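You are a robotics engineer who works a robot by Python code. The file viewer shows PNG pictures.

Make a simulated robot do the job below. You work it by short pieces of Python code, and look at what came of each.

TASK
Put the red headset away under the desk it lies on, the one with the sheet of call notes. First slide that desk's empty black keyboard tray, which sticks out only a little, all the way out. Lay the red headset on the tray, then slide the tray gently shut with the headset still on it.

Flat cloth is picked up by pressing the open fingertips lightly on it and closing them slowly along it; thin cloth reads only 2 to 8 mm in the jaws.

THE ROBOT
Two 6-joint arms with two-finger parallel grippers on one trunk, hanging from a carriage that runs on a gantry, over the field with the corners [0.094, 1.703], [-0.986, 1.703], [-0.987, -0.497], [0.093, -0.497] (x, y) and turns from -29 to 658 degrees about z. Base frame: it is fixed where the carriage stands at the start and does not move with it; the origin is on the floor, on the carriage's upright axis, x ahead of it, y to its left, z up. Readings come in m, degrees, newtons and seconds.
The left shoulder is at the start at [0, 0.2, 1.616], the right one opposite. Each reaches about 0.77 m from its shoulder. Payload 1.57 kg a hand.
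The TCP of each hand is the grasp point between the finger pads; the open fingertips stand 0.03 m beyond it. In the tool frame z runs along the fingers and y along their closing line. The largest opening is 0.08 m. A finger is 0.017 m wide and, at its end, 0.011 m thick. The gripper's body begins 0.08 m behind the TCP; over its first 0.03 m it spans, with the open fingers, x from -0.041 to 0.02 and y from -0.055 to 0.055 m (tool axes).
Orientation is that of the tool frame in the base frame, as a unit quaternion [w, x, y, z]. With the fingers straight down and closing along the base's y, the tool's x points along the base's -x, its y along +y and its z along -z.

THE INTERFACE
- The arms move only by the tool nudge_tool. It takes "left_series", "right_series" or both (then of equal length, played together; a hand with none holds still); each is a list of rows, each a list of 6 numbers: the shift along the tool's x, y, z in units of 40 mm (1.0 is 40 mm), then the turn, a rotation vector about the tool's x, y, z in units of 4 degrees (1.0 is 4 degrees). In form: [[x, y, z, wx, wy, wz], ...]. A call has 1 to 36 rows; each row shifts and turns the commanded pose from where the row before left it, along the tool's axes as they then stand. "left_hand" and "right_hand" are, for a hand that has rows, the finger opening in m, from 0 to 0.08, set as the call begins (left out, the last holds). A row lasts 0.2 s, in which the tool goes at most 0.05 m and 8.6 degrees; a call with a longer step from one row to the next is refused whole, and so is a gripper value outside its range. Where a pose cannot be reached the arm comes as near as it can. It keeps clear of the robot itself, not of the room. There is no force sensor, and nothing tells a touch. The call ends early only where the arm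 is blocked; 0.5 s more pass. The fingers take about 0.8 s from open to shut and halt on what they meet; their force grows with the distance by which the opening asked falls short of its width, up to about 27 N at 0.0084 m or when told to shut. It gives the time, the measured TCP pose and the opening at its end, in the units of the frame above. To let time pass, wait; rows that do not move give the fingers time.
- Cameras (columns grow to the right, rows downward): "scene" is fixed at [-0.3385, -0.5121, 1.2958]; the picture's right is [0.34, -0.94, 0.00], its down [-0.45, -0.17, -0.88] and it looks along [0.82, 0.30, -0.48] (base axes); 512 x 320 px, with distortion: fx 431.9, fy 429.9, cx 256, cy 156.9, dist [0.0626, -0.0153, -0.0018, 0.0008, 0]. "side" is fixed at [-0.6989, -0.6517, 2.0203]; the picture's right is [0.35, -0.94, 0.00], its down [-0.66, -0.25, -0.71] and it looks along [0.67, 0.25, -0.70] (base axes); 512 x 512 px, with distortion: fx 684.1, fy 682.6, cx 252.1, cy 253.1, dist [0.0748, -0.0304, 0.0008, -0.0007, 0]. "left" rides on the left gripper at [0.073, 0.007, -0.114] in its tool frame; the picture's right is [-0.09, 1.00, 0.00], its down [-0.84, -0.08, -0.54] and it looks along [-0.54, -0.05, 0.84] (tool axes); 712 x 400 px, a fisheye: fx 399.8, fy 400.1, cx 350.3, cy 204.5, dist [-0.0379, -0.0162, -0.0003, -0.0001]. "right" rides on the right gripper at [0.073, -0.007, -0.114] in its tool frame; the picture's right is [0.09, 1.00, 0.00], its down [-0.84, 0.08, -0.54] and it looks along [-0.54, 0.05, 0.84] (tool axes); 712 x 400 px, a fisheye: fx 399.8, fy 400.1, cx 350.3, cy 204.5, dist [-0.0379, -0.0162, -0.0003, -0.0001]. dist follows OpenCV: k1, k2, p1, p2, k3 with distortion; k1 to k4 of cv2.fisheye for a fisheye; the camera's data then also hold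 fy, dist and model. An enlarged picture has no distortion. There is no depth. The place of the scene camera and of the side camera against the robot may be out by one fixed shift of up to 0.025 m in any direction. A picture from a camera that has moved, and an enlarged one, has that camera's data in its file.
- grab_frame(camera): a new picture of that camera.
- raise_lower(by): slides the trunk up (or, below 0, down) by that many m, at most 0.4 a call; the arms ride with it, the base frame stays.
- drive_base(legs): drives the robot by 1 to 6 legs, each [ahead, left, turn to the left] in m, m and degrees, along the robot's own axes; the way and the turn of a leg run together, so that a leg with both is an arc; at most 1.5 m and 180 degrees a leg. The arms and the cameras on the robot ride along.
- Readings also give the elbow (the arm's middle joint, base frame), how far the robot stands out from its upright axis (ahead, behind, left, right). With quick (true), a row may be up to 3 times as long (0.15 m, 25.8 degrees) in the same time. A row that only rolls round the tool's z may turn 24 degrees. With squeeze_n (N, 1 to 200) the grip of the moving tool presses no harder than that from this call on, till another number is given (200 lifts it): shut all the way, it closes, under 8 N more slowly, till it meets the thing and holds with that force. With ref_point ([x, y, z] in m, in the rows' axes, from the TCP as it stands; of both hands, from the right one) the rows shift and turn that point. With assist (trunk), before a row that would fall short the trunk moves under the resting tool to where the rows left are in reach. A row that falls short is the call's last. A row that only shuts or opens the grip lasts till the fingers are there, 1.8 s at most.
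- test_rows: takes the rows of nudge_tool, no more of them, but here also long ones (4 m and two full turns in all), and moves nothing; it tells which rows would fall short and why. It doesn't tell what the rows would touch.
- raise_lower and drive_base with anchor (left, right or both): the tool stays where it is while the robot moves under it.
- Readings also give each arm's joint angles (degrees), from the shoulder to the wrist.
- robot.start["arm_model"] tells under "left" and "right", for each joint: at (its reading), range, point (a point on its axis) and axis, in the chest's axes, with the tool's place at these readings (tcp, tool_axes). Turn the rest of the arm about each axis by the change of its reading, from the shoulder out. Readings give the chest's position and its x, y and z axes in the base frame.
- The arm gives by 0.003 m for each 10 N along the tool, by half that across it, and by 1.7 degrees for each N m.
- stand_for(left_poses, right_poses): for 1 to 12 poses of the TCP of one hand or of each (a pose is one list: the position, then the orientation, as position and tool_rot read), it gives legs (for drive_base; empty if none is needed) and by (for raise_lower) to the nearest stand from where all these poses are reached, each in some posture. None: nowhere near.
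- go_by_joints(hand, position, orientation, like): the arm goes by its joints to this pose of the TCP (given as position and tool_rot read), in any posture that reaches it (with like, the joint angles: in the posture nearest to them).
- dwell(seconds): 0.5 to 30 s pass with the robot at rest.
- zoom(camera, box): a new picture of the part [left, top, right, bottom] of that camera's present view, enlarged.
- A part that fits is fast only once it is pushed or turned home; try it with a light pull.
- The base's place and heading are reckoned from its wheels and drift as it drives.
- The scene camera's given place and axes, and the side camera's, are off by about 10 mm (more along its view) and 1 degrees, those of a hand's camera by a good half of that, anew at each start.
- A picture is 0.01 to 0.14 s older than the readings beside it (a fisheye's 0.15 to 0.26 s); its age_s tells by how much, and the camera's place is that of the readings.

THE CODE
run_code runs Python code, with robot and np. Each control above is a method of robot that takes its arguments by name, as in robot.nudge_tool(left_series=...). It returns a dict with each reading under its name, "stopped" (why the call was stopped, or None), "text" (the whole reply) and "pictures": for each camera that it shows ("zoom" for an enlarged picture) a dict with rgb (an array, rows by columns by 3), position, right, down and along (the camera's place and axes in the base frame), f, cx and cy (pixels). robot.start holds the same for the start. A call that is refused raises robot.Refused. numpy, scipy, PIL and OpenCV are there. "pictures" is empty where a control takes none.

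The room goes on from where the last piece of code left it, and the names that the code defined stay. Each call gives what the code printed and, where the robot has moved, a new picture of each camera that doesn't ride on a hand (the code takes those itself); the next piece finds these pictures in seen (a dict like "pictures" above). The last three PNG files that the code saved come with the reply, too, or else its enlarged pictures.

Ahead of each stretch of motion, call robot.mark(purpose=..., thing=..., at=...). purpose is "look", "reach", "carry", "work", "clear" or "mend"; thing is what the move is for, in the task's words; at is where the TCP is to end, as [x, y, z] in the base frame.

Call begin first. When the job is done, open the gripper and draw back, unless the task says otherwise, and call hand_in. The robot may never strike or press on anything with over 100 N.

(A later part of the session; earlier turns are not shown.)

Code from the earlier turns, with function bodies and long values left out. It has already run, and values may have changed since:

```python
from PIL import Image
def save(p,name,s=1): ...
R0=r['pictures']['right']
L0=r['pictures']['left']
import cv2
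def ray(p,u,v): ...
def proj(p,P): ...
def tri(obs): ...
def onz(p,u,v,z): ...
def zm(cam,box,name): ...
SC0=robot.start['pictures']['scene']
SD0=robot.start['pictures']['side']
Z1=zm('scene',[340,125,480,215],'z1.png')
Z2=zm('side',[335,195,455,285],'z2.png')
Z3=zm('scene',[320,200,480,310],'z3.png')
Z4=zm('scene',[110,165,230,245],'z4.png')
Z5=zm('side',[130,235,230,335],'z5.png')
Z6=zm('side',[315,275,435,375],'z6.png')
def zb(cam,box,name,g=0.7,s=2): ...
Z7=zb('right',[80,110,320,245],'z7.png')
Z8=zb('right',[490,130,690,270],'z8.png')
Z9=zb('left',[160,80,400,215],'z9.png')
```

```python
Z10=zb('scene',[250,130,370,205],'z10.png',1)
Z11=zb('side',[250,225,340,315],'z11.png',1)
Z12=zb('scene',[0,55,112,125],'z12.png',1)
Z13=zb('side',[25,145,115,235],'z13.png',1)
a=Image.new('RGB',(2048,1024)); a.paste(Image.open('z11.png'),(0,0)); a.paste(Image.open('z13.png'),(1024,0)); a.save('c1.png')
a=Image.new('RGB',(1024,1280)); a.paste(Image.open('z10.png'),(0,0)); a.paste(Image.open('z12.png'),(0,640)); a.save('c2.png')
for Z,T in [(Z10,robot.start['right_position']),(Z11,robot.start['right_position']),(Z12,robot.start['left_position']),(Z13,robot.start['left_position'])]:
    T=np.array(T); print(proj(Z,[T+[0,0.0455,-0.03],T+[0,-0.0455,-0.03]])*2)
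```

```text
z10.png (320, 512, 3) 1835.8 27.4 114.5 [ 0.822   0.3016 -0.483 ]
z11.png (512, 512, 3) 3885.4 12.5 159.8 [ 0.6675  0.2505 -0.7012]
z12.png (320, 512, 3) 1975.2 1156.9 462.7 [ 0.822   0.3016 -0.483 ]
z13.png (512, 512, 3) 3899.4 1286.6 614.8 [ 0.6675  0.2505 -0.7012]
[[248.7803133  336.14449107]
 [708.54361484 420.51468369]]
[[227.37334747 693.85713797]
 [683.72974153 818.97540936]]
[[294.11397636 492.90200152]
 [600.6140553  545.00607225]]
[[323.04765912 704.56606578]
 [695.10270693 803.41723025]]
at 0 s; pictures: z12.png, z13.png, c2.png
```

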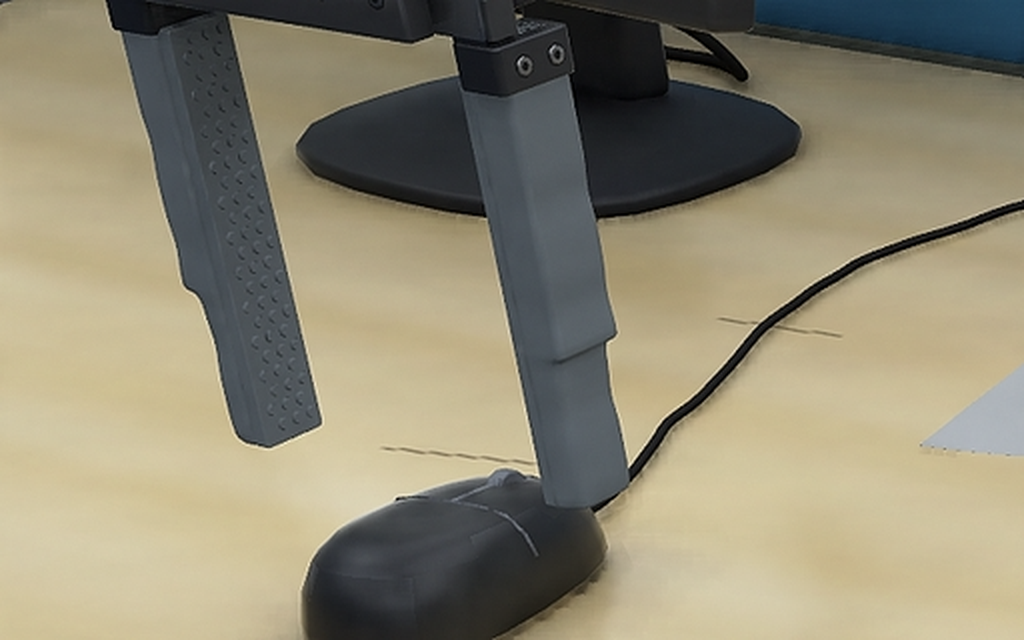

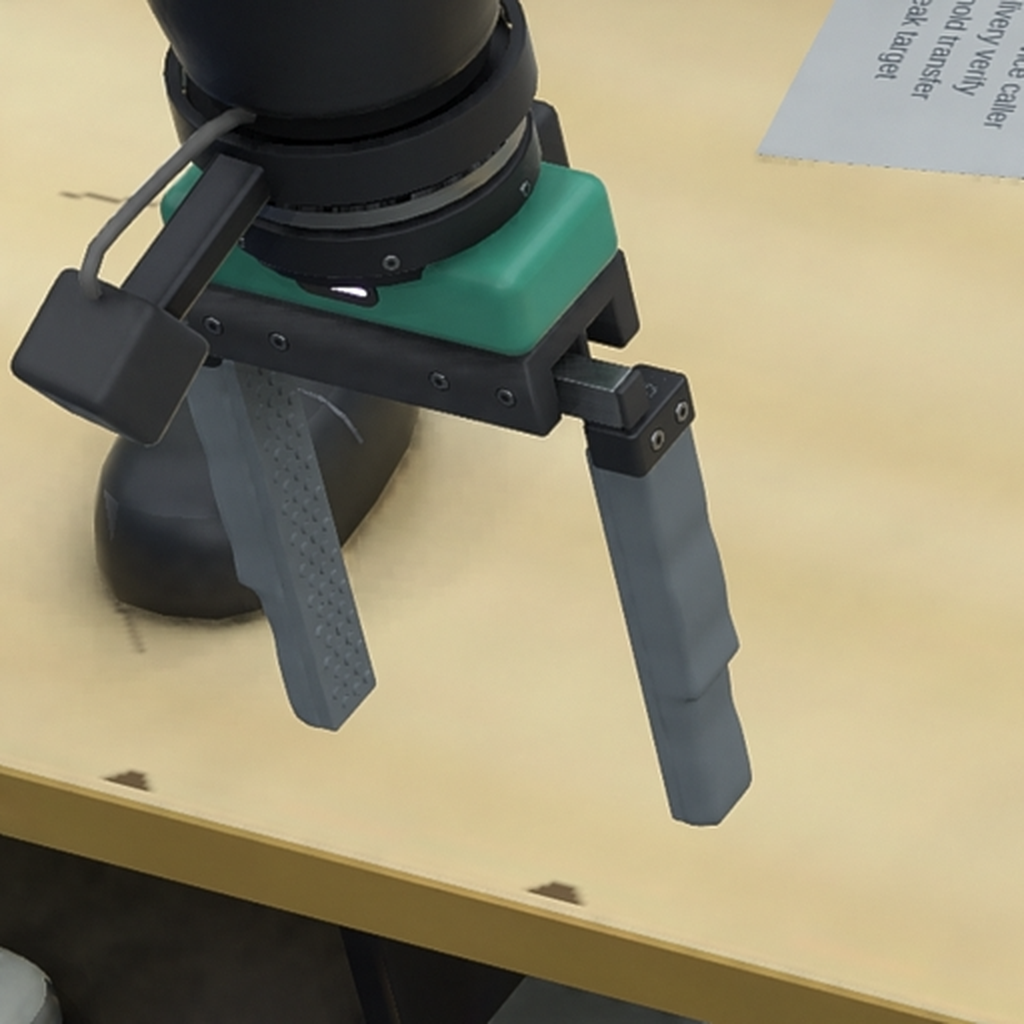

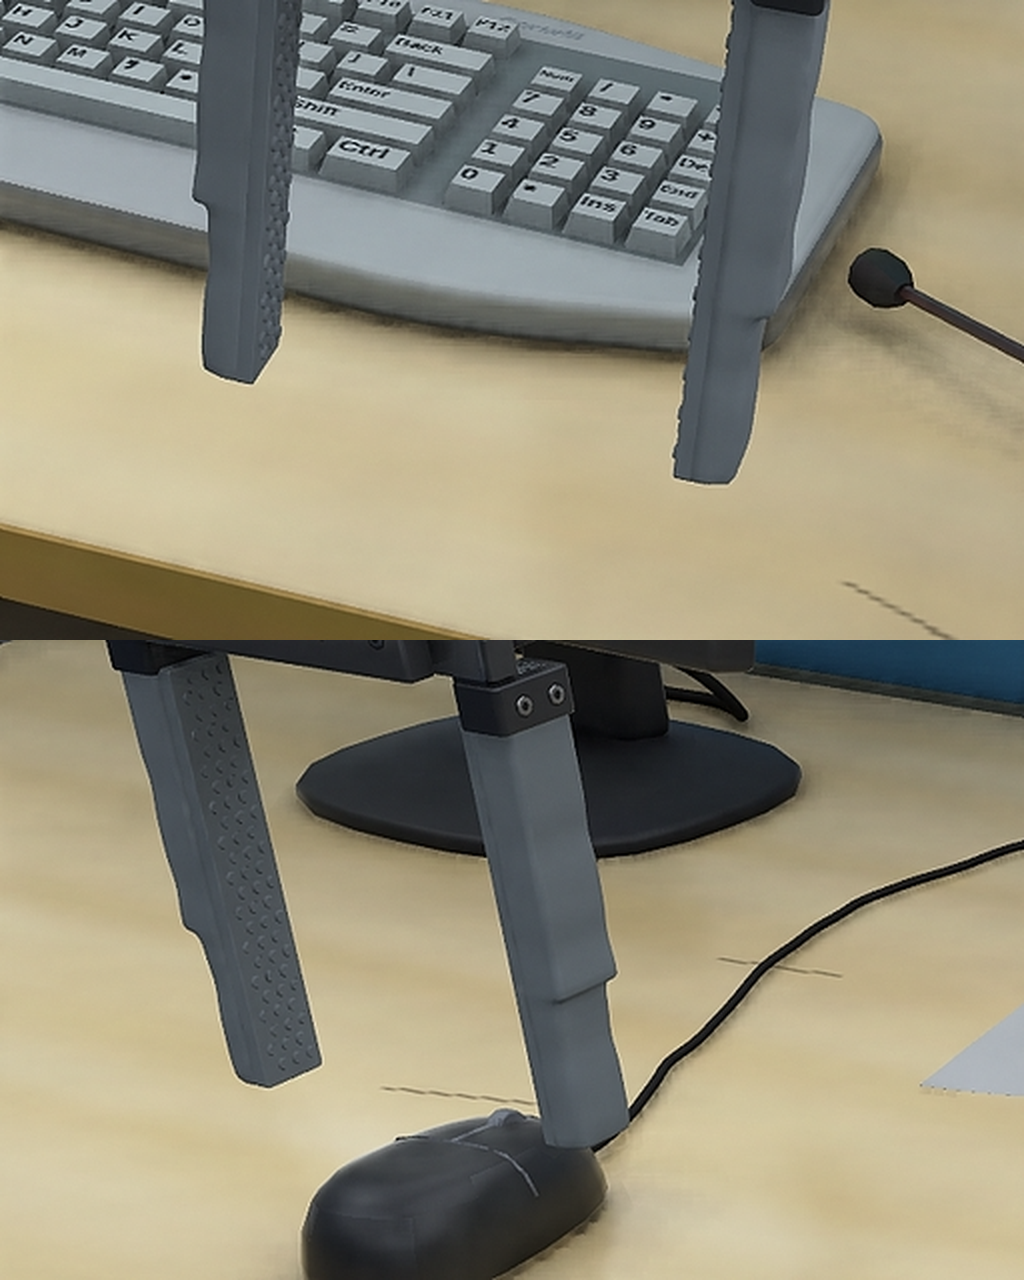

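View /workdir/runs/start0/z11.png

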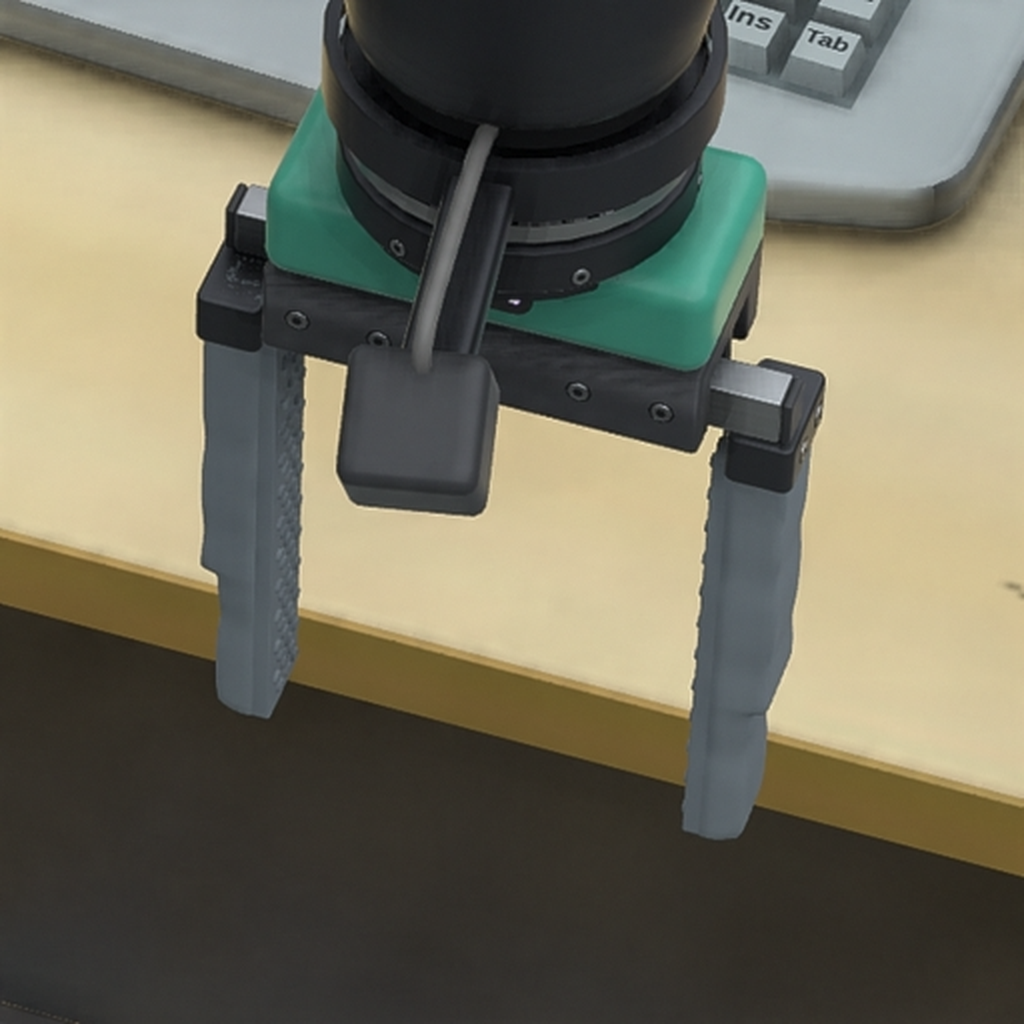

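```python
from scipy.spatial.transform import Rotation as Rot
from scipy.optimize import least_squares
def q2R(q): return Rot.from_quat([q[1],q[2],q[3],q[0]]).as_matrix()
def R2q(R):
    x,y,z,w=Rot.from_matrix(R).as_quat(); return [w,x,y,z]
CAMS=['scene','side','right','left']
def corr(p,c):
    # c: 3 shift, 3 rot in the camera's axes
    B=np.stack([p['right'],p['down'],p['along']],1)
    U,_,Vt=np.linalg.svd(B); B=U@Vt
    B2=B@Rot.from_rotvec(c[3:6]).as_matrix()
    q=dict(p); q['position']=p['position']+B@c[:3]; q['right'],q['down'],q['along']=B2.T
    return q
OBS=[]  # name, cam, pic, u, v, sigma(px)
def ob(n,cam,p,u,v,s=2,sig=None):
    if sig is None: sig=max(0.6,p['f']*0.0009)
    OBS.append((n,cam,p,(u+0.5)/s-0.5,(v+0.5)/s-0.5,sig))
ob('TLtf','scene',Z4,240,374);ob('TLtf','side',Z5,192,535);ob('TLtf','right',Z8,845,662);ob('TLtf','left',Z9,440,522)
ob('TLtb','scene',Z4,254,363);ob('TLtb','side',Z5,207,513);ob('TLtb','right',Z8,833,684);ob('TLtb','left',Z9,445,560)
ob('TLbf','scene',Z4,249,460);ob('TLbf','side',Z5,205,616);ob('TLbf','right',Z8,772,614);ob('TLbf','left',Z9,472,476)
ob('TRtf','scene',Z3,188,229,1);ob('TRtf','side',Z6,360,690);ob('TRtf','right',Z7,977,598)
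ob('TRtb','side',Z6,364,670);ob('TRtb','right',Z7,980,625)
ob('TRbf','scene',Z3,183,261,1);ob('TRbf','side',Z6,350,756);ob('TRbf','right',Z7,1012,547)
ob('DCt','scene',Z3,453,125,1);ob('DCt','right',Z7,187,980)
ob('DCb','scene',Z3,445,152,1);ob('DCb','right',Z7,247,921);ob('DCb','side',Z6,968,515)
ob('SA','side',Z6,203,96);ob('SA','right',Z7,1281,1262);ob('SA','scene',Z1,45,261,1)
ob('SB','side',Z6,728,311);ob('SB','right',Z7,567,1113);ob('SB','scene',Z3,334,70,1)
ob('Leg','right',Z8,208,542);ob('Leg','left',Z9,1238,561);ob('Leg','scene',SC0,463,915,3,1.0);ob('Leg','side',SD0,158,347,1,1.0)
ob('Mic','scene',Z1,61,133,1);ob('Mic','side',Z2,50,235,1);ob('Mic','right',R0,603,734);ob('Mic','left',L0,55,634)
ob('Pad','scene',Z1,252,95,1);ob('Pad','side',Z2,279,168,1);ob('Pad','left',L0,43,693)
ob('BrL','scene',Z4,365,266);ob('BrL','side',Z5,293,336);ob('BrL','right',Z8,692,874);ob('BrL','left',Z9,646,869)
ob('Plate','left',Z9,462,547);ob('Plate','right',Z8,797,683)
OBS=[o for o in OBS if o[0]!='Plate']
KN={}
def tip(name,T,q,sx,sy,w=0.08):
    KN[name]=np.array(T)+q2R(q)@np.array([sx*0.008,sy*w/2,0.03])
s=robot.start
for h in ['right','left']:
    for sx,a in [(1,'n'),(-1,'f')]:
        for sy,b in [(1,'+'),(-1,'-')]:
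            tip(h[0]+b+a,s[h+'_position'],s[h+'_tool_rot'],sx,sy)
ob('r+n','scene',Z10,254,384);ob('r+n','side',Z11,270,717);ob('r-n','scene',Z10,675,478);ob('r-n','side',Z11,683,829)
ob('l+n','scene',Z12,271,447);ob('l+f','scene',Z12,323,424);ob('l+n','side',Z13,334,731);ob('l+f','side',Z13,376,685)
ob('l-n','scene',Z12,546,502);ob('l-n','side',Z13,672,818)
ob('r-n','right',Z7,1129,649,2,4);ob('r-f','right',Z7,1138,812,2,4);ob('r+n','right',R0,907,348,2,2);ob('r+f','right',R0,893,412,2,2)
ob('l-n','left',Z9,528,766,2,4);ob('l-f','left',Z9,579,943,2,4);ob('l+n','left',L0,856,268,2,2);ob('l+f','left',L0,852,335,2,2)
def bundle(extra=None,verbose=True):
    global CC,PT
    names=sorted({o[0] for o in OBS if o[0] not in KN})
    X0=[tri([(o[2],o[3],o[4]) for o in OBS if o[0]==n])[0] for n in names]
    def unpack(x):
        C={c:x[6*i:6*i+6] for i,c in enumerate(CAMS)}
        P=dict(KN); P.update({n:x[24+3*i:27+3*i] for i,n in enumerate(names)})
        return C,P
    def res(x):
        C,P=unpack(x); r=[]; cache={}
        for n,cam,p,u,v,sig in OBS:
            if id(p) not in cache: cache[id(p)]=corr(p,C[cam])
            r+=list((proj(cache[id(p)],P[n])[0]-[u,v])/sig)
        for c in CAMS:
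            st,sr=(0.02,np.radians(1)) if c in('scene','side') else (0.005,np.radians(0.6))
            r+=list(C[c][:3]/st)+list(C[c][3:]/sr)
        if extra: r+=extra(P)
        return np.array(r)
    sol=least_squares(res,np.r_[np.zeros(24),np.ravel(X0)],loss='soft_l1',x_scale=0.01)
    CC,PT=unpack(sol.x)
    if verbose:
        for c in CAMS: print(c,(CC[c][:3]*1000).round(1),np.degrees(CC[c][3:]).round(2))
        for n in names: print(n,PT[n].round(4))
        r=sol.fun
        print([(o[0],o[1],r[2*i:2*i+2].round(1).tolist()) for i,o in enumerate(OBS) if np.abs(r[2*i:2*i+2]).max()>1.5])
ex=lambda P:[P['Leg'][2]/0.003,(P['TLtf'][2]-P['TRtf'][2])/0.001,(P['SA'][2]-P['SB'][2])/0.001,(P['SA'][2]-P['DCt'][2])/0.002]
bundle(ex)
```

```text
scene [-0.7 -4.7 11.9] [-0.16  0.09 -1.83]
side [-2.6 -1.4  8. ] [-0.15 -0.1   0.37]
right [-0.4 -5.1 -2.9] [ 0.28 -0.29 -0.11]
left [ 7.9  2.2 -7.3] [-0.    0.22 -0.09]
BrL [0.4708 0.075  0.6312]
DCb [ 0.4423 -0.6711  0.7235]
DCt [ 0.4422 -0.6701  0.7468]
Leg [0.6329 0.2304 0.001 ]
Mic [ 0.6394 -0.4136  0.7651]
Pad [ 0.7402 -0.5341  0.7725]
SA [ 0.5028 -0.4291  0.748 ]
SB [ 0.4714 -0.5929  0.7485]
TLbf [0.3762 0.0557 0.6232]
TLtb [0.384  0.0562 0.6542]
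TLtf [0.3767 0.0568 0.6529]
TRbf [ 0.3784 -0.5183  0.6206]
TRtb [ 0.3853 -0.5179  0.6537]
TRtf [ 0.3783 -0.5183  0.6528]
[('TLtf', 'scene', [0.1, 1.8]), ('r+n', 'scene', [1.9, 0.1])]
at 0 s; pictures: none, as the robot has not moved
```

```python
def C(p,cam): return corr(p,CC[cam])
def onplane(p,u,v,ax,val):
    o,d=ray(p,u,v); return (o+d*(val-o[ax])/d[ax]).round(4)
# plate's left edge as line along x
def linefit(obs,x0):
    def r(v):
        out=[]
        for p,u,w in obs:
            o,d=ray(p,u,w); n=np.cross(d,[1,0,0]); n/=np.linalg.norm(n); out.append(n@(np.array([0,v[0],v[1]])-o))
        return out
    s=least_squares(r,x0); return s.x.round(4),np.round(s.fun,4)
print(linefit([(C(Z4,'scene'),140,184.5),(C(Z4,'scene'),263,65.5),(C(Z5,'side'),111,257),(C(Z5,'side'),205,114),(C(Z8,'right'),398.5,341.5),(C(Z8,'right'),313,478),(C(Z9,'left'),232,274),(C(Z9,'left'),260,381)],[0.05,0.64]))
print('plate corner',onplane(C(Z9,'left'),232,272,1,0.056))
# neighbour tray
print('nb tray',onz(C(SD0,'side'),15,287,0.654), onz(C(L0,'left'),515,0,0.64))
# partition
print('part floor',onz(C(R0,'right'),242,15,0), onplane(C(R0,'right'),0,178,1,-0.672),onplane(C(R0,'right'),232,28,1,-0.672), onplane(C(R0,'right'),0,140,1,-0.672))
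for uv in [(470,205),(385,505),(440,275),(503,28)]: print(uv,onplane(C(SD0,'side'),*uv,1,-0.672))
z1,z2=C(Z1,'scene'),C(Z2,'side')
for n,a,b in [('cupface',(233,195),(224,323)),('redend',(367,224),(369,352)),('redstart',(265,200),(260,331)),('padjoin',(265,98),(293,173)),('boomroot',(203,187),(193,317)),('boombend',(135,171),(122,293)),('padtop',(257,68),(284,143))]:
    print(n,tri([(z1,*a),(z2,*b)]))
for uv in [(400,348),(430,332),(443,305),(435,268),(405,232),(360,200),(320,183)]: print(uv,onz(z2,*uv,0.772))
Z14=zb('right',[170,300,330,400],'z14.png',1)
Z15=zb('side',[370,230,430,290],'z15.png',1)
Z16=zb('scene',[375,150,455,200],'z16.png',1)
```

```text
(array([0.0568, 0.6439]), array([-0.0004,  0.0006,  0.0002, -0.0006, -0.0005,  0.0007,  0.0003,
       -0.0002]))
plate corner [0.3858 0.056  0.6402]
nb tray [0.2557 0.3918 0.654 ] [0.2721 0.4008 0.64  ]
part floor [ 0.2866 -0.6771  0.    ] [ 0.3066 -0.672   0.8727] [ 0.3088 -0.672   0.1103] [ 0.277  -0.672   0.8607]
(470, 205) [ 0.0364 -0.672   1.4337]
(385, 505) [ 0.0556 -0.672   0.5467]
(440, 275) [ 0.7983 -0.672   0.548 ]
(503, 28) [ 2.0904 -0.672   0.7036]
cupface (array([ 0.5947, -0.5318,  0.7703]), [0.0009, 0.0009])
redend (array([ 0.6111, -0.617 ,  0.7599]), [0.0005, 0.0005])
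redstart (array([ 0.5954, -0.5526,  0.7707]), [0.0, 0.0])
padjoin (array([ 0.7388, -0.5432,  0.7731]), [0.0002, 0.0002])
boomroot (array([ 0.5895, -0.5131,  0.7743]), [0.0002, 0.0002])
boombend (array([ 0.5986, -0.4683,  0.7708]), [0.0007, 0.0007])
padtop (array([ 0.7394, -0.5337,  0.7951]), [0.0002, 0.0002])
(400, 348) [ 0.6084 -0.6334  0.772 ]
(430, 332) [ 0.6279 -0.6478  0.772 ]
(443, 305) [ 0.6535 -0.6512  0.772 ]
(435, 268) [ 0.6841 -0.6413  0.772 ]
(405, 232) [ 0.7099 -0.6185  0.772 ]
(360, 200) [ 0.7295 -0.5871  0.772 ]
(320, 183) [ 0.7366 -0.5606  0.772 ]
z14.png (712, 712, 3) 1437.1 786.3 -245.7 [ 0.5396  0.0485 -0.8406]
z15.png (512, 512, 3) 5833.4 -1001.0 197.3 [ 0.6675  0.2505 -0.7012]
z16.png (320, 512, 3) 2762.6 -750.9 43.8 [ 0.822   0.3016 -0.483 ]
at 0 s; pictures: z14.png, z15.png, z16.png
```

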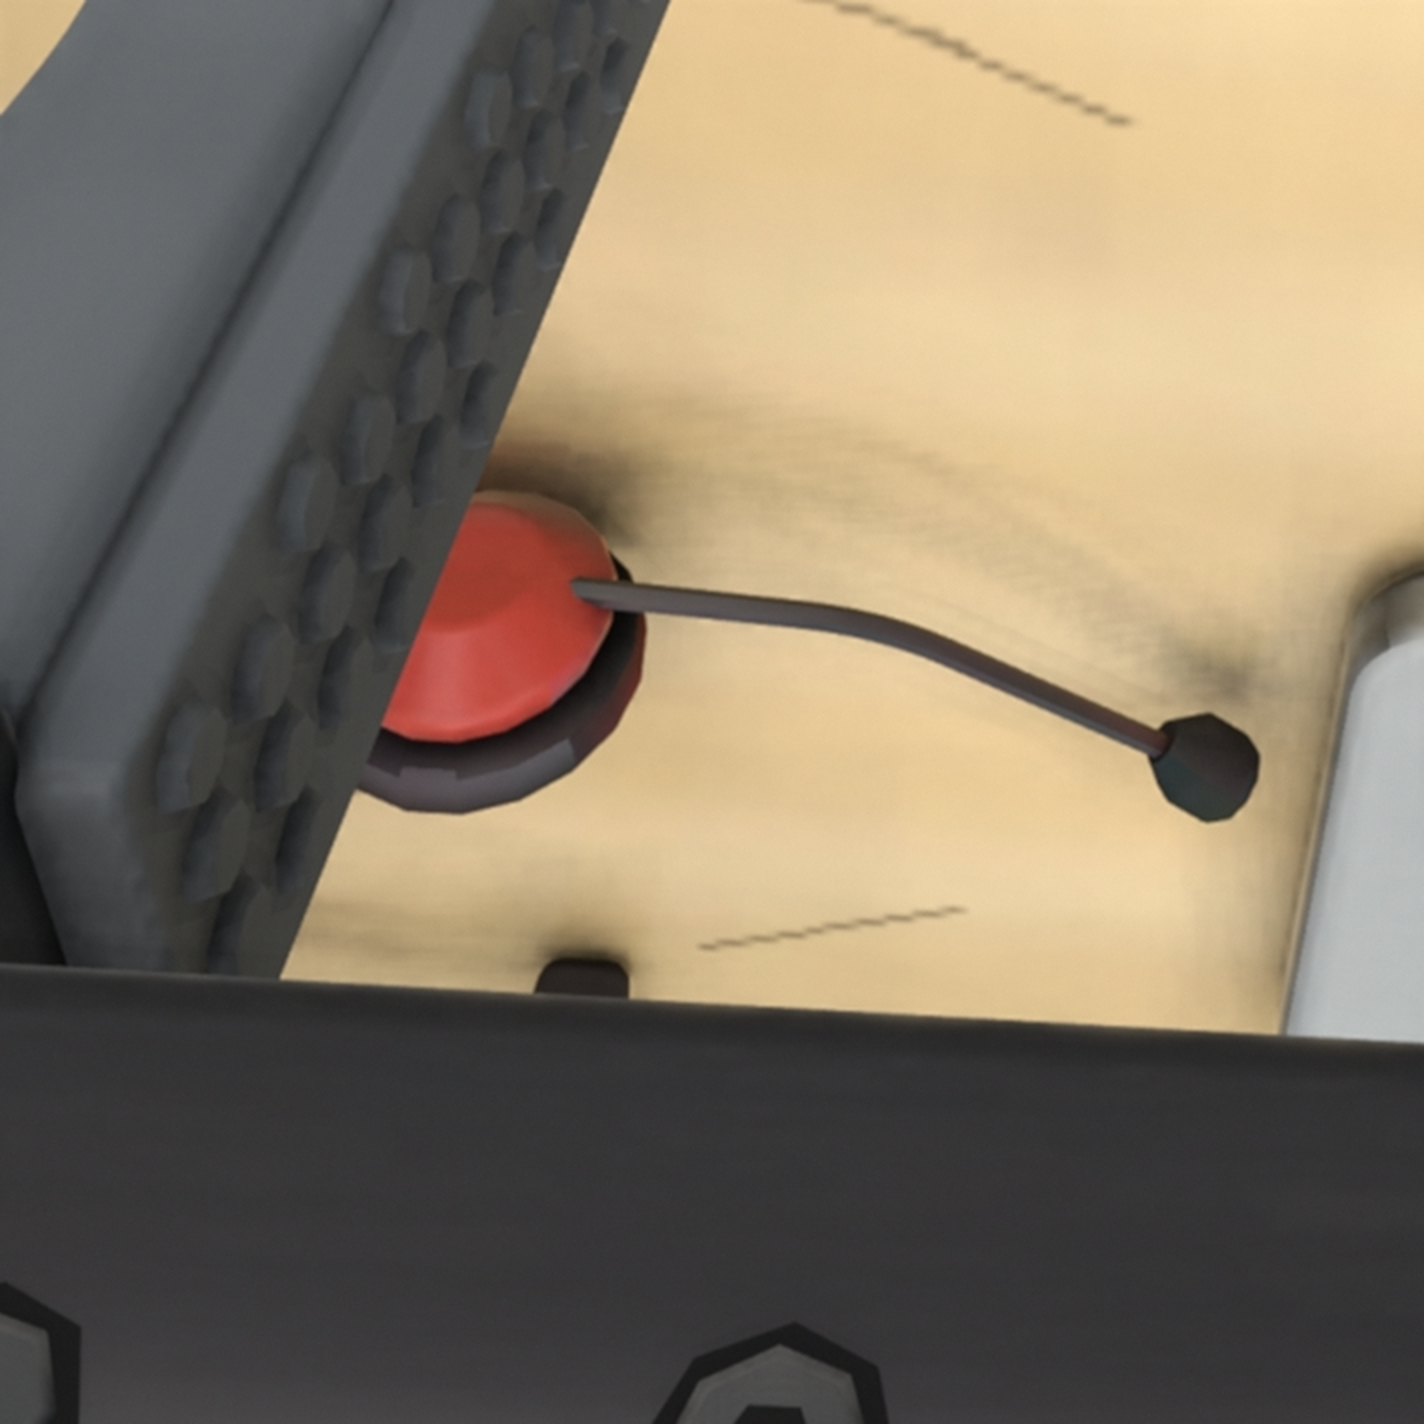

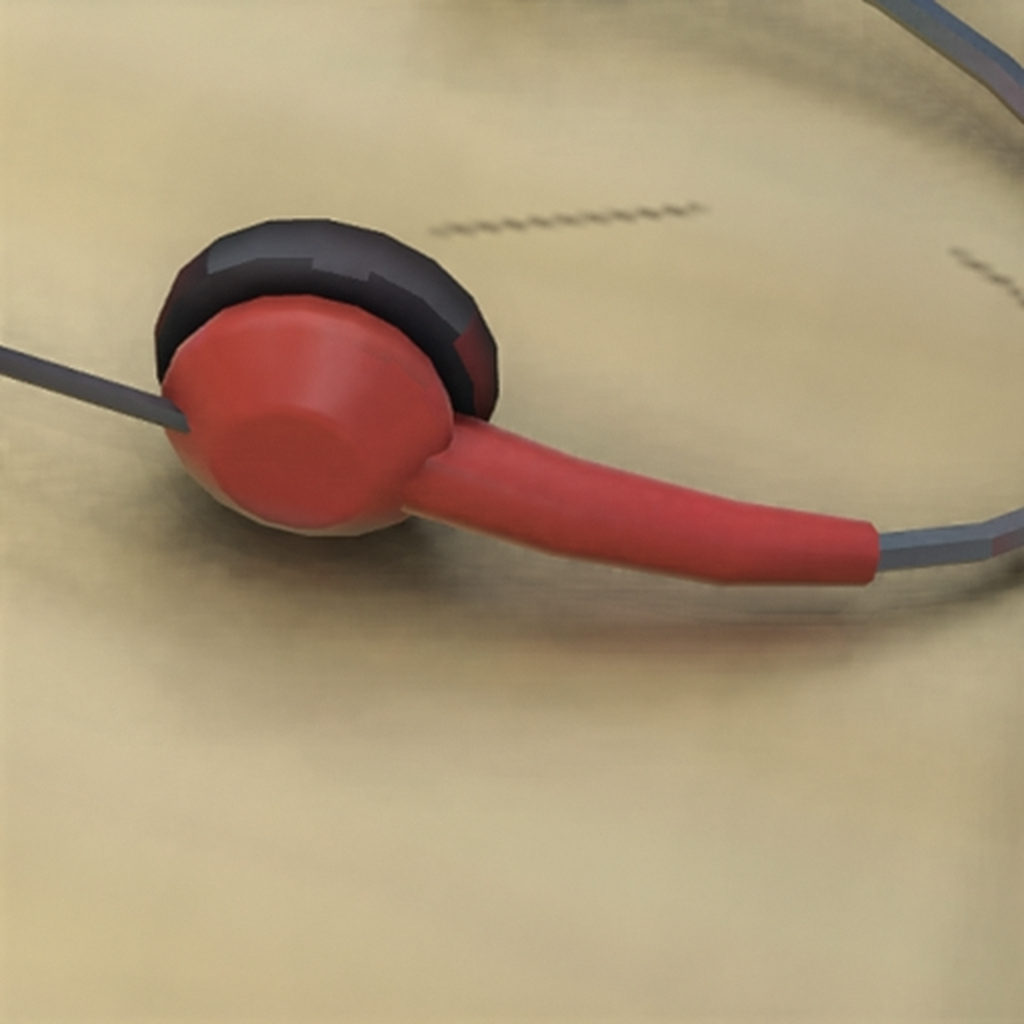

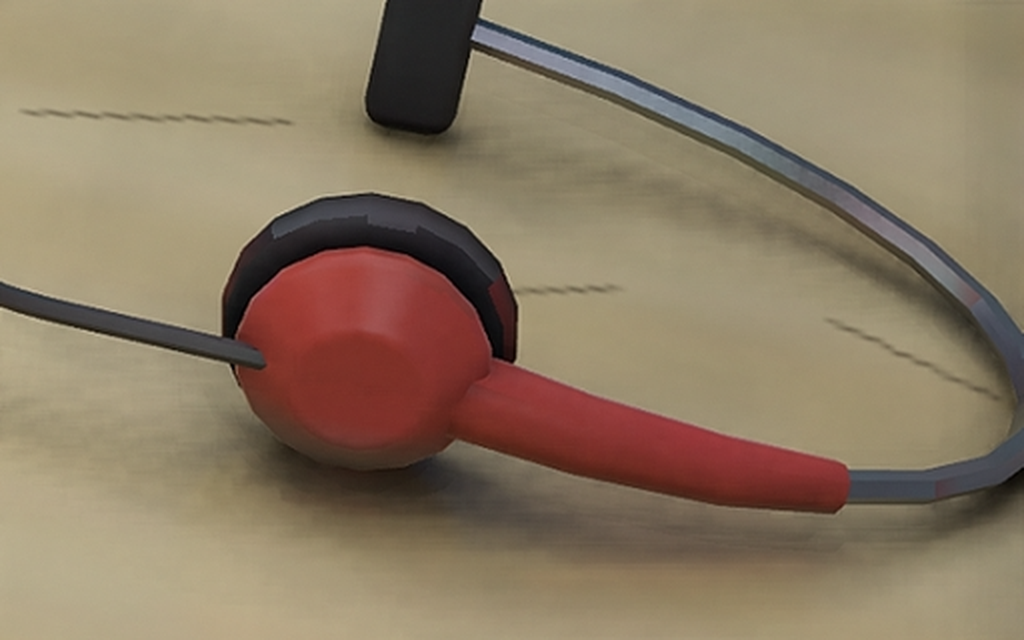

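```python
a,b,c=C(Z15,'side'),C(Z16,'scene'),C(Z14,'right')
print('face',tri([(a,142.5,235),(b,181,194),(c,227,283)]))
print('rim',tri([(a,153.5,208),(b,181,179),(c,237,308)]))
print('cush',tri([(a,163.5,179),(b,185,161.5)]))
print('cush dia', (499-155)/2/a['f']*np.linalg.norm(a['position']-[0.61,-0.53,0.775]),(518-222)/2/b['f']*np.linalg.norm(b['position']-[0.61,-0.53,0.775]))
print('redend',tri([(a,438,276),(b,422,243)]), 'boomroot',tri([(a,92,210),(b,131,179),(c,288,293)]))
print('partition top', onplane(C(SD0,'side'),470,205,0,0.28),onplane(C(SD0,'side'),498,210,0,0.28), onplane(C(SD0,'side'),385,505,0,0.28),onplane(C(SD0,'side'),408,505,0,0.28))
AM=robot.start['arm_model']
def fk(h,q,full=False):
    m=AM[h]; R=np.eye(3); t=np.zeros(3); pts=[]
    for i in range(7):
        ax=np.array(m['axis'][i]); p=np.array(m['point'][i]); pts.append(R@p+t)
        if np.linalg.norm(ax)<0.5: continue
        Ri=Rot.from_rotvec(ax/np.linalg.norm(ax)*np.radians(q[i]-m['at'][i])).as_matrix()
        t=t+R@(p-Ri@p); R=R@Ri
    P=R@np.array(m['tcp'])+t; Rt=R@np.array(m['tool_axes']).T
    return (P,Rt,pts) if full else (P,Rt)
IDX=[0,1,3,4,5,6]
def Rz(d): return Rot.from_euler('z',d,degrees=True).as_matrix()
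def Ry(d): return Rot.from_euler('y',d,degrees=True).as_matrix()
def Rx(d): return Rot.from_euler('x',d,degrees=True).as_matrix()
def ik(h,P,R,stand,q0=None):
    bx,by,th,H=stand; B=Rz(th); Pc=B.T@(np.array(P)-[bx,by,H]); Rc=B.T@R
    rg=np.array(AM[h]['range'])[IDX]
    if q0 is None: q0=AM[h]['at']
    def f(v):
        q=np.zeros(7); q[IDX]=v; p,r=fk(h,q)
        return np.r_[(p-Pc)*1000,np.degrees(Rot.from_matrix(r@Rc.T).as_rotvec())*3]
    s=least_squares(f,np.clip(np.array(q0)[IDX],rg[:,0]+1e-3,rg[:,1]-1e-3),bounds=(rg[:,0],rg[:,1]),xtol=1e-5,ftol=1e-5)
    q=np.zeros(7); q[IDX]=s.x
    return q,np.linalg.norm(s.fun)
DOWN=np.diag([-1.,1,-1])
print(ik('right',robot.start['right_position'],DOWN,(0,0,0,1.6156)))
for yaw in (90,-90):
    print(yaw,robot.stand_for(right_poses=[[0.607,-0.532,0.785]+R2q(Rz(yaw)@DOWN)])['text'])
```

```text
face (array([ 0.5808, -0.532 ,  0.7773]), [0.0007, 0.0009, 0.0007])
rim (array([ 0.5971, -0.5317,  0.774 ]), [0.0007, 0.0005, 0.0011])
cush (array([ 0.6087, -0.5321,  0.7747]), [0.0003, 0.0003])
cush dia 0.053173922509428435 0.0573942061341761
redend (array([ 0.6117, -0.6174,  0.7596]), [0.0003, 0.0003]) boomroot (array([ 0.5895, -0.5147,  0.7737]), [0.0003, 0.0004, 0.0003])
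partition top [ 0.28   -0.6804  1.2394] [ 0.28   -0.7261  1.2415] [ 0.28   -0.6795  0.1067] [ 0.28   -0.7386  0.1512]
(array([ 3.48633505e+01,  2.13784108e+01,  0.00000000e+00,  3.35893896e+01,
        1.59026706e-03, -5.49999999e+01, -3.48584860e+01]), np.float64(0.6742886408959571))
90 legs: None
by: None
-90 legs: None
by: None
at 0 s; pictures: scene, side
```

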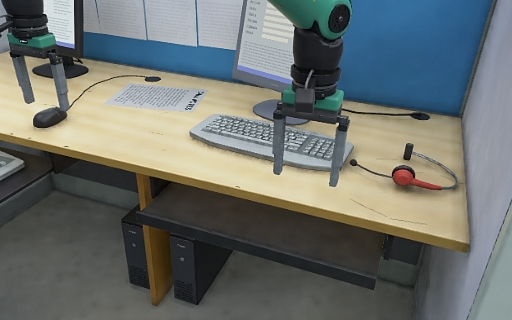

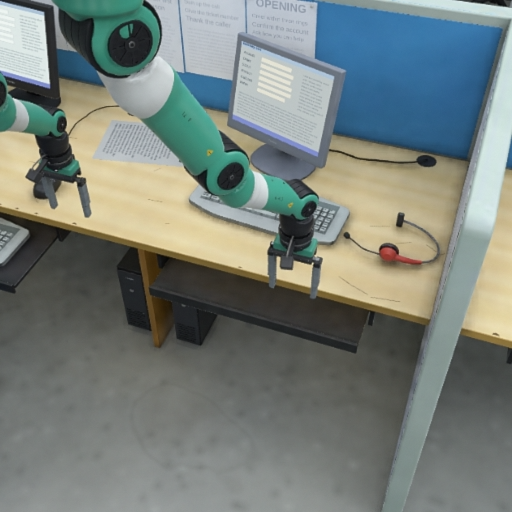

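```python
import itertools,time
def ori(fwd=0,side=0,yaw=90):
    # fwd: fingers lean to +x ; side: fingers lean to -y
    return Ry(-fwd)@Rx(-side)@Rz(yaw)@DOWN
print(ori(20,0)[:,2],ori(0,20)[:,2],ori()[:,0],ori()[:,1])
L1=np.linalg.norm(np.array(AM['right']['point'][3])-AM['right']['point'][1]);L2=np.linalg.norm(np.array(AM['right']['point'][5])-AM['right']['point'][3]);print(L1,L2)
def quick(P,R,stand):
    bx,by,th,H=stand; S=np.array([bx,by,H])+Rz(th)@[0,-0.1996,0]
    W=np.array(P)-0.225*R[:,2]; v=W-S; d=np.linalg.norm(v); hz=np.hypot(*v[:2])
    if d>=L1+L2: return d,None,None,None
    el=np.arccos((d*d-L1*L1-L2*L2)/(2*L1*L2)); g=np.arcsin(L1*np.sin(el)/d)
    e=np.arctan2(v[2],hz)+g; az=np.arctan2(v[1],v[0])
    f=np.array([np.cos(e)*np.cos(az),np.cos(e)*np.sin(az),np.sin(e)])
    return round(d,3),round(np.degrees(el)),round(np.degrees(np.arccos(f@R[:,2]))),round(np.degrees(az)-th)
for th in (35,45,55):
  for yb in (-0.2,-0.28,-0.36):
    for H in (1.36,1.40,1.44):
        st=(0.09,yb,th,H)
        print(st,'lip',quick([0.381,-0.27,0.675],ori(),st),'out',quick([0.12,-0.27,0.675],ori(),st),'cup',quick([0.5985,-0.532,0.79],ori(8,12),st),'above',quick([0.58,-0.52,0.85],ori(15,12),st))
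```

```text
[ 0.34202014  0.         -0.93969262] [ 0.         -0.34202014 -0.93969262] [-2.22044605e-16 -1.00000000e+00  0.00000000e+00] [-1.00000000e+00  2.22044605e-16  0.00000000e+00]
0.3047152113039321 0.23746614495544413
(0.09, -0.2, 35, 1.36) lip (np.float64(0.501), 45, 49, -7) out (np.float64(0.477), 57, 48, 97) cup (np.float64(0.52), 33, 55, -54) above (np.float64(0.449), 69, 70, -54)
(0.09, -0.2, 35, 1.4) lip (np.float64(0.538), 14, 29, -7) out (np.float64(0.516), 36, 35, 97) cup (np.float64(0.5482456596948705), None, None, None) above (np.float64(0.477), 57, 60, -54)
(0.09, -0.2, 35, 1.44) lip (np.float64(0.5757603726182526), None, None, None) out (np.float64(0.5545093541795739), None, None, None) cup (np.float64(0.5775274827528576), None, None, None) above (np.float64(0.506), 42, 48, -54)
(0.09, -0.28, 35, 1.36) lip (np.float64(0.522), 31, 46, 10) out (np.float64(0.499), 47, 49, 81) cup (np.float64(0.508), 41, 61, -42) above (np.float64(0.437), 73, 73, -40)
(0.09, -0.28, 35, 1.4) lip (np.float64(0.5579072022871925), None, None, None) out (np.float64(0.536), 18, 31, 81) cup (np.float64(0.536), 17, 44, -42) above (np.float64(0.465), 62, 63, -40)
(0.09, -0.28, 35, 1.44) lip (np.float64(0.5940205773909877), None, None, None) out (np.float64(0.5734466527577448), None, None, None) cup (np.float64(0.5660947393243508), None, None, None) above (np.float64(0.495), 49, 53, -40)
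(0.09, -0.36, 35, 1.36) lip (np.float64(0.5540946544141495), None, None, None) out (np.float64(0.532), 22, 43, 73) cup (np.float64(0.507), 42, 64, -29) above (np.float64(0.439), 73, 76, -26)
(0.09, -0.36, 35, 1.4) lip (np.float64(0.5877251790168051), None, None, None) out (np.float64(0.5669228371176052), None, None, None) cup (np.float64(0.536), 18, 48, -29) above (np.float64(0.467), 62, 67, -26)
(0.09, -0.36, 35, 1.44) lip (np.float64(0.6221100272864404), None, None, None) out (np.float64(0.6024960607717487), None, None, None) cup (np.float64(0.5658520252208675), None, None, None) above (np.float64(0.496), 48, 56, -26)
(0.09, -0.2, 45, 1.36) lip (np.float64(0.489), 52, 49, -20) out (np.float64(0.479), 57, 48, 102) cup (np.float64(0.508), 41, 58, -68) above (np.float64(0.437), 73, 71, -69)
(0.09, -0.2, 45, 1.4) lip (np.float64(0.527), 28, 34, -20) out (np.float64(0.517), 35, 35, 102) cup (np.float64(0.537), 17, 41, -68) above (np.float64(0.465), 62, 61, -69)
(0.09, -0.2, 45, 1.44) lip (np.float64(0.5649063225306202), None, None, None) out (np.float64(0.5558888893430349), None, None, None) cup (np.float64(0.5664118759583407), None, None, None) above (np.float64(0.495), 49, 49, -69)
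(0.09, -0.28, 45, 1.36) lip (np.float64(0.507), 42, 49, 0) out (np.float64(0.497), 48, 49, 81) cup (np.float64(0.491), 50, 63, -56) above (np.float64(0.42), 79, 74, -55)
(0.09, -0.28, 45, 1.4) lip (np.float64(0.54341633707411), None, None, None) out (np.float64(0.534), 20, 32, 81) cup (np.float64(0.521), 33, 50, -56) above (np.float64(0.449), 69, 64, -55)
(0.09, -0.28, 45, 1.44) lip (np.float64(0.5804320075590618), None, None, None) out (np.float64(0.5716595310663564), None, None, None) cup (np.float64(0.5515155448943027), None, None, None) above (np.float64(0.48), 56, 54, -55)
(0.09, -0.36, 45, 1.36) lip (np.float64(0.536), 17, 41, 12) out (np.float64(0.527), 28, 45, 71) cup (np.float64(0.487), 52, 67, -42) above (np.float64(0.418), 80, 77, -40)
(0.09, -0.36, 45, 1.4) lip (np.float64(0.5708620477514827), None, None, None) out (np.float64(0.5619401939913001), None, None, None) cup (np.float64(0.517), 35, 54, -42) above (np.float64(0.447), 70, 68, -40)
(0.09, -0.36, 45, 1.44) lip (np.float64(0.6062041550195909), None, None, None) out (np.float64(0.597809987891621), None, None, None) cup (np.float64(0.5480112948593966), None, None, None) above (np.float64(0.478), 57, 57, -40)
(0.09, -0.2, 55, 1.36) lip (np.float64(0.479), 56, 48, -36) out (np.float64(0.481), 55, 48, 107) cup (np.float64(0.502), 45, 58, -84) above (np.float64(0.432), 75, 71, -85)
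(0.09, -0.2, 55, 1.4) lip (np.float64(0.518), 35, 35, -36) out (np.float64(0.519), 34, 35, 107) cup (np.float64(0.531), 24, 43, -84) above (np.float64(0.46), 64, 61, -85)
(0.09, -0.2, 55, 1.44) lip (np.float64(0.556627829616233), None, None, None) out (np.float64(0.5580340269017664), None, None, None) cup (np.float64(0.5609382668874154), None, None, None) above (np.float64(0.49), 51, 50, -85)
(0.09, -0.28, 55, 1.36) lip (np.float64(0.493), 49, 49, -11) out (np.float64(0.495), 49, 49, 82) cup (np.float64(0.481), 56, 64, -71) above (np.float64(0.409), 83, 73, -71)
(0.09, -0.28, 55, 1.4) lip (np.float64(0.531), 24, 33, -11) out (np.float64(0.532), 22, 32, 82) cup (np.float64(0.511), 40, 52, -71) above (np.float64(0.439), 73, 64, -71)
(0.09, -0.28, 55, 1.44) lip (np.float64(0.568640728205943), None, None, None) out (np.float64(0.5700172911864239), None, None, None) cup (np.float64(0.542), 3, 29, -71) above (np.float64(0.47), 60, 53, -71)
(0.09, -0.36, 55, 1.36) lip (np.float64(0.519), 34, 47, 3) out (np.float64(0.521), 33, 46, 68) cup (np.float64(0.472), 59, 68, -57) above (np.float64(0.401), 85, 77, -55)
(0.09, -0.36, 55, 1.4) lip (np.float64(0.5550405524336867), None, None, None) out (np.float64(0.5564507609149396), None, None, None) cup (np.float64(0.503), 44, 56, -57) above (np.float64(0.432), 75, 67, -55)
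(0.09, -0.36, 55, 1.44) lip (np.float64(0.5913290241869513), None, None, None) out (np.float64(0.5926528910946232), None, None, None) cup (np.float64(0.534), 20, 40, -57) above (np.float64(0.464), 63, 57, -55)
at 0 s; pictures: none, as the robot has not moved
```

```python
from scipy.interpolate import CubicSpline, PchipInterpolator
def rows_from(P0,R0,poses):
    rows=[];P,R=np.array(P0,float),R0
    for Pn,Rn in poses:
        Pn=np.array(Pn,float)
        rows.append(list(R.T@(Pn-P)/0.04)+list(np.degrees(Rot.from_matrix(R.T@Rn).as_rotvec())/4)); P,R=Pn,Rn
    return [[float(x) for x in r] for r in rows]
ST=robot.start
def cur(h='right'): return np.array(ST[h+'_position'],float),q2R(ST[h+'_tool_rot'])
def to_now(P,R,st):
    bx,by,th,H=st; B=Rz(th); return B.T@(np.array(P)-[bx,by,H])+np.array(ST['chest position']),B.T@R
st=(0.09,-0.23,50,1.39)
key=[([0.381,-0.23,0.733],ori()),([0.381,-0.23,0.675],ori()),([0.25,-0.23,0.675],ori()),([0.15,-0.23,0.675],ori()),([0.08,-0.23,0.675],ori())]
for P,R in key: print(quick(P,R,st), ik('right',P,R,st)[0].round(0))
print(robot.test_rows(right_series=rows_from(*cur(),[to_now(P,R,st) for P,R in key]))['text'])
print(robot.stand_for(right_poses=[list(P)+R2q(R) for P,R in [key[1],key[3],([0.5985,-0.532,0.79],ori(12,10))]])['text'])
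print(robot.stand_for(right_poses=[list(P)+R2q(R) for P,R in [([0.5985,-0.532,0.79],ori(15,10))]])['text'])
```

```text
(np.float64(0.471), 60, 58, -7) [  7. -11.   0.  72.   0. -55. -47.]
(np.float64(0.525), 29, 37, -7) [  7.   2.   0.  44.   0. -46. -47.]
(np.float64(0.507), 42, 38, 37) [-37. -10.   0.  56.   0. -47.  -3.]
(np.float64(0.515), 37, 39, 76) [-76.  -4.   0.  51.   0. -47.  36.]
(np.float64(0.532), 22, 36, 92) [-92.   7.   0.  37.   0. -44.  52.]
right hand would fall short: row 1, 2 (row 1: joint 5 at its end (1 is at the shoulder); short by 0.171 m and 39.0 degrees; another posture of the arm reaches the last pose; with assist the robot looks for a place from which the rows are in reach)
legs: None
by: None
legs: [[0.0899, -0.4499, 0.0], [0.0, 0.0, 15.0]]
by: -0.5
at 0 s; pictures: scene, side
```

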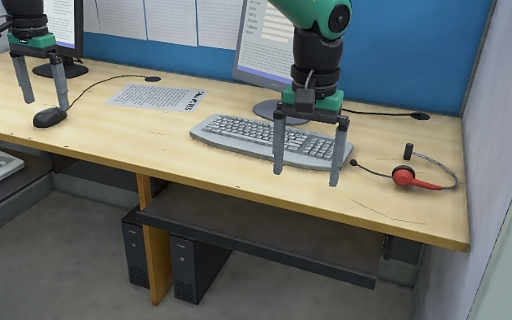

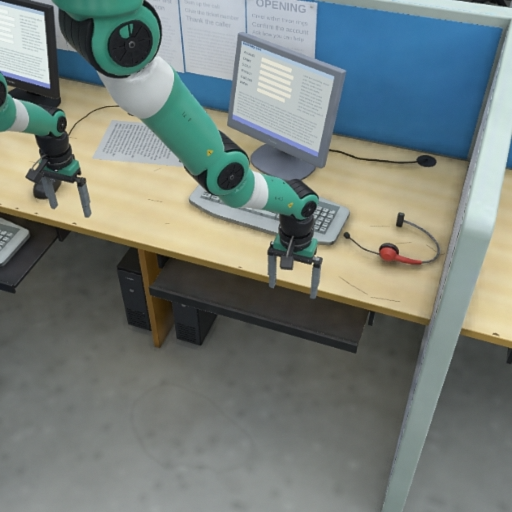

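```python
def aik(P,R,stand,h='right'):
    bx,by,th,H=stand; B=Rz(th); sg=-1 if h=='right' else 1
    Pc=B.T@(np.array(P)-[bx,by,H]); Rc=B.T@R
    v=Pc-0.225*Rc[:,2]-[0,sg*0.1996,0]; d=np.linalg.norm(v); hz=np.hypot(*v[:2])
    if d>=L1+L2: return None,d
    el=np.arccos((d*d-L1*L1-L2*L2)/(2*L1*L2)); g=np.arcsin(L1*np.sin(el)/d)
    e=np.degrees(np.arctan2(v[2],hz)+g); az=np.degrees(np.arctan2(v[1],v[0]))
    q4=np.degrees(el)+27.77-((-45.94)-(-59.32)); q2=(e-np.degrees(el))+59.32+24.38
    fa=e+45.94-37.85
    F=Rz(az)@Ry(-fa)   # x along the forearm axis
    z=F.T@Rc[:,2]; pitch=np.degrees(np.arccos(z[0])); roll=np.degrees(np.arctan2(z[1],-z[2]))
    return np.round([sg*az,q2,q4,roll,-pitch],0),round(d,3)
print(aik([0.381,-0.23,0.675],ori(),st),ik('right',[0.381,-0.23,0.675],ori(),st))
print(aik([0.5985,-0.532,0.79],ori(12,10),st),ik('right',[0.5985,-0.532,0.79],ori(12,10),st))
for th in (45,52,60):
  for yb in (-0.2,-0.26):
    for H in (1.385,1.40):
        s_=(0.09,yb,th,H)
        print(s_,'lip',*aik([0.381,-0.22,0.675],ori(),s_),'out',*aik([0.10,-0.22,0.675],ori(),s_),'cup',*aik([0.5985,-0.532,0.79],ori(10,8),s_),*aik([0.5985,-0.532,0.79],ori(5,0),s_))
```

```text
(array([  7.,   2.,  44.,   0., -46.]), np.float64(0.525)) (array([ 7.11704608e+00,  2.01046576e+00,  0.00000000e+00,  4.35479177e+01,
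        7.94037465e-04, -4.55563615e+01, -4.71109961e+01]), np.float64(4.0639551265938416e-09))
(array([ 74.,  18.,  54.,  -5., -57.]), np.float64(0.511)) (array([  73.55015115,   17.98096897,    0.        ,   52.63288483,
         -5.42313058,  -55.        , -110.01723189]), np.float64(4.277230495979725))
(0.09, -0.2, 45, 1.385) lip [  6.   2.  46.   0. -48.] 0.522 out [-92.  -2.  50.   0. -48.] 0.517 cup [ 71.  25.  44.  -3. -57.] 0.524 None 0.5430409652189285
(0.09, -0.2, 45, 1.4) lip [  6.   7.  32.   0. -39.] 0.536 out [-92.   3.  38.   0. -41.] 0.531 cup [ 71.  28.  33.  -4. -50.] 0.535 None 0.5533933281977532
(0.09, -0.26, 45, 1.385) lip [ -5.  14.  27.   0. -41.] 0.539 out [-81.  10.  34.   0. -44.] 0.534 cup [ 62.  18.  55.  -5. -62.] 0.509 [ 66.  26.  44.   2. -65.] 0.525
(0.09, -0.26, 45, 1.4) lip None 0.5525121050352949 out None 0.547730290208137 cup [ 62.  21.  47.  -6. -56.] 0.52 [ 66.  30.  32.   2. -57.] 0.536
(0.09, -0.2, 52, 1.385) lip [ 14.  -4.  52.   0. -49.] 0.514 out [-93.  -1.  50.   0. -48.] 0.517 cup [ 82.  23.  48.  -2. -58.] 0.52 [ 84.  35.  26.   3. -57.] 0.54
(0.09, -0.2, 52, 1.4) lip [ 14.   1.  41.   0. -42.] 0.528 out [-93.   3.  38.   0. -41.] 0.531 cup [ 82.  26.  38.  -3. -51.] 0.531 None 0.5500674604837338
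(0.09, -0.26, 52, 1.385) lip [  1.   6.  40.   0. -46.] 0.529 out [-80.   8.  36.   0. -45.] 0.532 cup [ 73.  16.  59.  -4. -63.] 0.503 [ 76.  23.  48.   2. -67.] 0.519
(0.09, -0.26, 52, 1.4) lip None 0.5425965717009437 out None 0.5461000856158164 cup [ 73.  18.  52.  -5. -58.] 0.514 [ 76.  26.  39.   2. -61.] 0.53
(0.09, -0.2, 60, 1.385) lip [ 26.  -9.  57.   0. -49.] 0.506 out [-94.  -1.  49.   0. -48.] 0.518 cup [ 94.  23.  48.  -1. -58.] 0.519 [ 96.  36.  25.   4. -57.] 0.54
(0.09, -0.2, 60, 1.4) lip [ 26.  -5.  48.   0. -43.] 0.52 out [-94.   4.  37.   0. -41.] 0.532 cup [ 94.  26.  39.  -1. -52.] 0.53 None 0.5501614455465216
(0.09, -0.26, 60, 1.385) lip [ 10.  -1.  49.   0. -48.] 0.518 out [-79.   7.  39.   0. -46.] 0.53 cup [ 85.  15.  61.  -3. -63.] 0.499 [ 89.  22.  50.   3. -68.] 0.517
(0.09, -0.26, 60, 1.4) lip [ 10.   4.  36.   0. -41.] 0.532 out None 0.5441203787656665 cup [ 85.  16.  54.  -4. -58.] 0.51 [ 89.  25.  41.   3. -62.] 0.528
at 0 s; pictures: none, as the robot has not moved
```

```python
for s_ in [(0.09,-0.22,50,1.395),(0.09,-0.23,52,1.395),(0.09,-0.23,55,1.40)]:
    print(s_)
    for n,P,R in [('prelip',[0.381,-0.22,0.72],ori()),('lip',[0.381,-0.22,0.675],ori()),('mid',[0.245,-0.22,0.675],ori()),('out',[0.08,-0.22,0.675],ori()),
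              ('cup12',[0.5985,-0.532,0.785],ori(12,0)),('cup14',[0.5985,-0.532,0.785],ori(14,0)),('cup10_5',[0.5985,-0.532,0.785],ori(10,5)),('above',[0.58,-0.532,0.85],ori(30,0)),
              ('c1',[0.56,-0.42,0.83],ori(32,0)),('c2',[0.48,-0.25,0.83],ori(30,-15)),('c3',[0.33,-0.15,0.81],ori(20,-22)),('c4',[0.27,-0.17,0.74],ori(8,-8)),('pl',[0.25,-0.19,0.68],ori(0,0)),('pl5',[0.25,-0.19,0.68],ori(0,5))]:
        print('  ',n,*aik(P,R,s_))
```

```text
(0.09, -0.22, 50, 1.395)
   prelip [  7.  -6.  67.   0. -60.] 0.488
   lip [  7.   4.  39.   0. -43.] 0.53
   mid [-39.  -9.  54.   0. -45.] 0.511
   out [-92.   9.  31.   0. -40.] 0.537
   cup12 [ 81.  26.  39.   8. -54.] 0.53
   cup14 [ 81.  24.  42.   9. -54.] 0.527
   cup10_5 [ 77.  25.  41.   0. -54.] 0.528
   above [ 89.   5.  81.  21. -63.] 0.455
   c1 [ 70.  -9.  90.  13. -51.] 0.429
   c2 [ 33. -23. 100.   8. -45.] 0.4
   c3 [-32. -25.  98. -20. -49.] 0.406
   c4 [-42. -16.  79. -10. -56.] 0.459
   pl [-37.  -4.  51.   0. -47.] 0.515
   pl5 [-38.  -0.  46.  -0. -51.] 0.522
(0.09, -0.23, 52, 1.395)
   prelip [  7.  -6.  67.   0. -60.] 0.488
   lip [  7.   4.  39.   0. -43.] 0.53
   mid [-39.  -8.  53.   0. -45.] 0.513
   out [-90.  12.  27.   0. -38.] 0.539
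   cup12 [ 82.  24.  43.   7. -56.] 0.526
   cup14 [ 83.  22.  45.   9. -55.] 0.523
   cup10_5 [ 79.  23.  44.   0. -56.] 0.524
   above [ 91.   3.  83.  21. -63.] 0.451
   c1 [ 71. -10.  91.  13. -51.] 0.427
   c2 [ 32. -23. 100.   7. -44.] 0.399
   c3 [-33. -25.  98. -21. -50.] 0.407
   c4 [-41. -15.  79. -10. -57.] 0.46
   pl [-37.  -4.  50.   0. -47.] 0.516
   pl5 [-37.   1.  45.  -0. -51.] 0.524
(0.09, -0.23, 55, 1.4)
   prelip [ 11.  -7.  66.   0. -59.] 0.489
   lip [ 11.   3.  38.   0. -41.] 0.531
   mid [-39.  -8.  51.   0. -43.] 0.515
   out None 0.5436910263143166
   cup12 [ 87.  24.  40.   8. -54.] 0.529
   cup14 [ 88.  23.  42.   9. -54.] 0.526
   cup10_5 [ 84.  23.  42.   0. -54.] 0.527
   above [ 96.   4.  81.  22. -63.] 0.455
   c1 [ 77. -11.  90.  15. -50.] 0.43
   c2 [ 38. -25. 100.   9. -43.] 0.401
   c3 [-32. -26.  97. -23. -50.] 0.409
   c4 [-41. -16.  78. -11. -56.] 0.462
   pl [-36.  -4.  49.   0. -45.] 0.519
   pl5 [-36.   1.  43.   0. -49.] 0.526
at 0 s; pictures: none, as the robot has not moved
```

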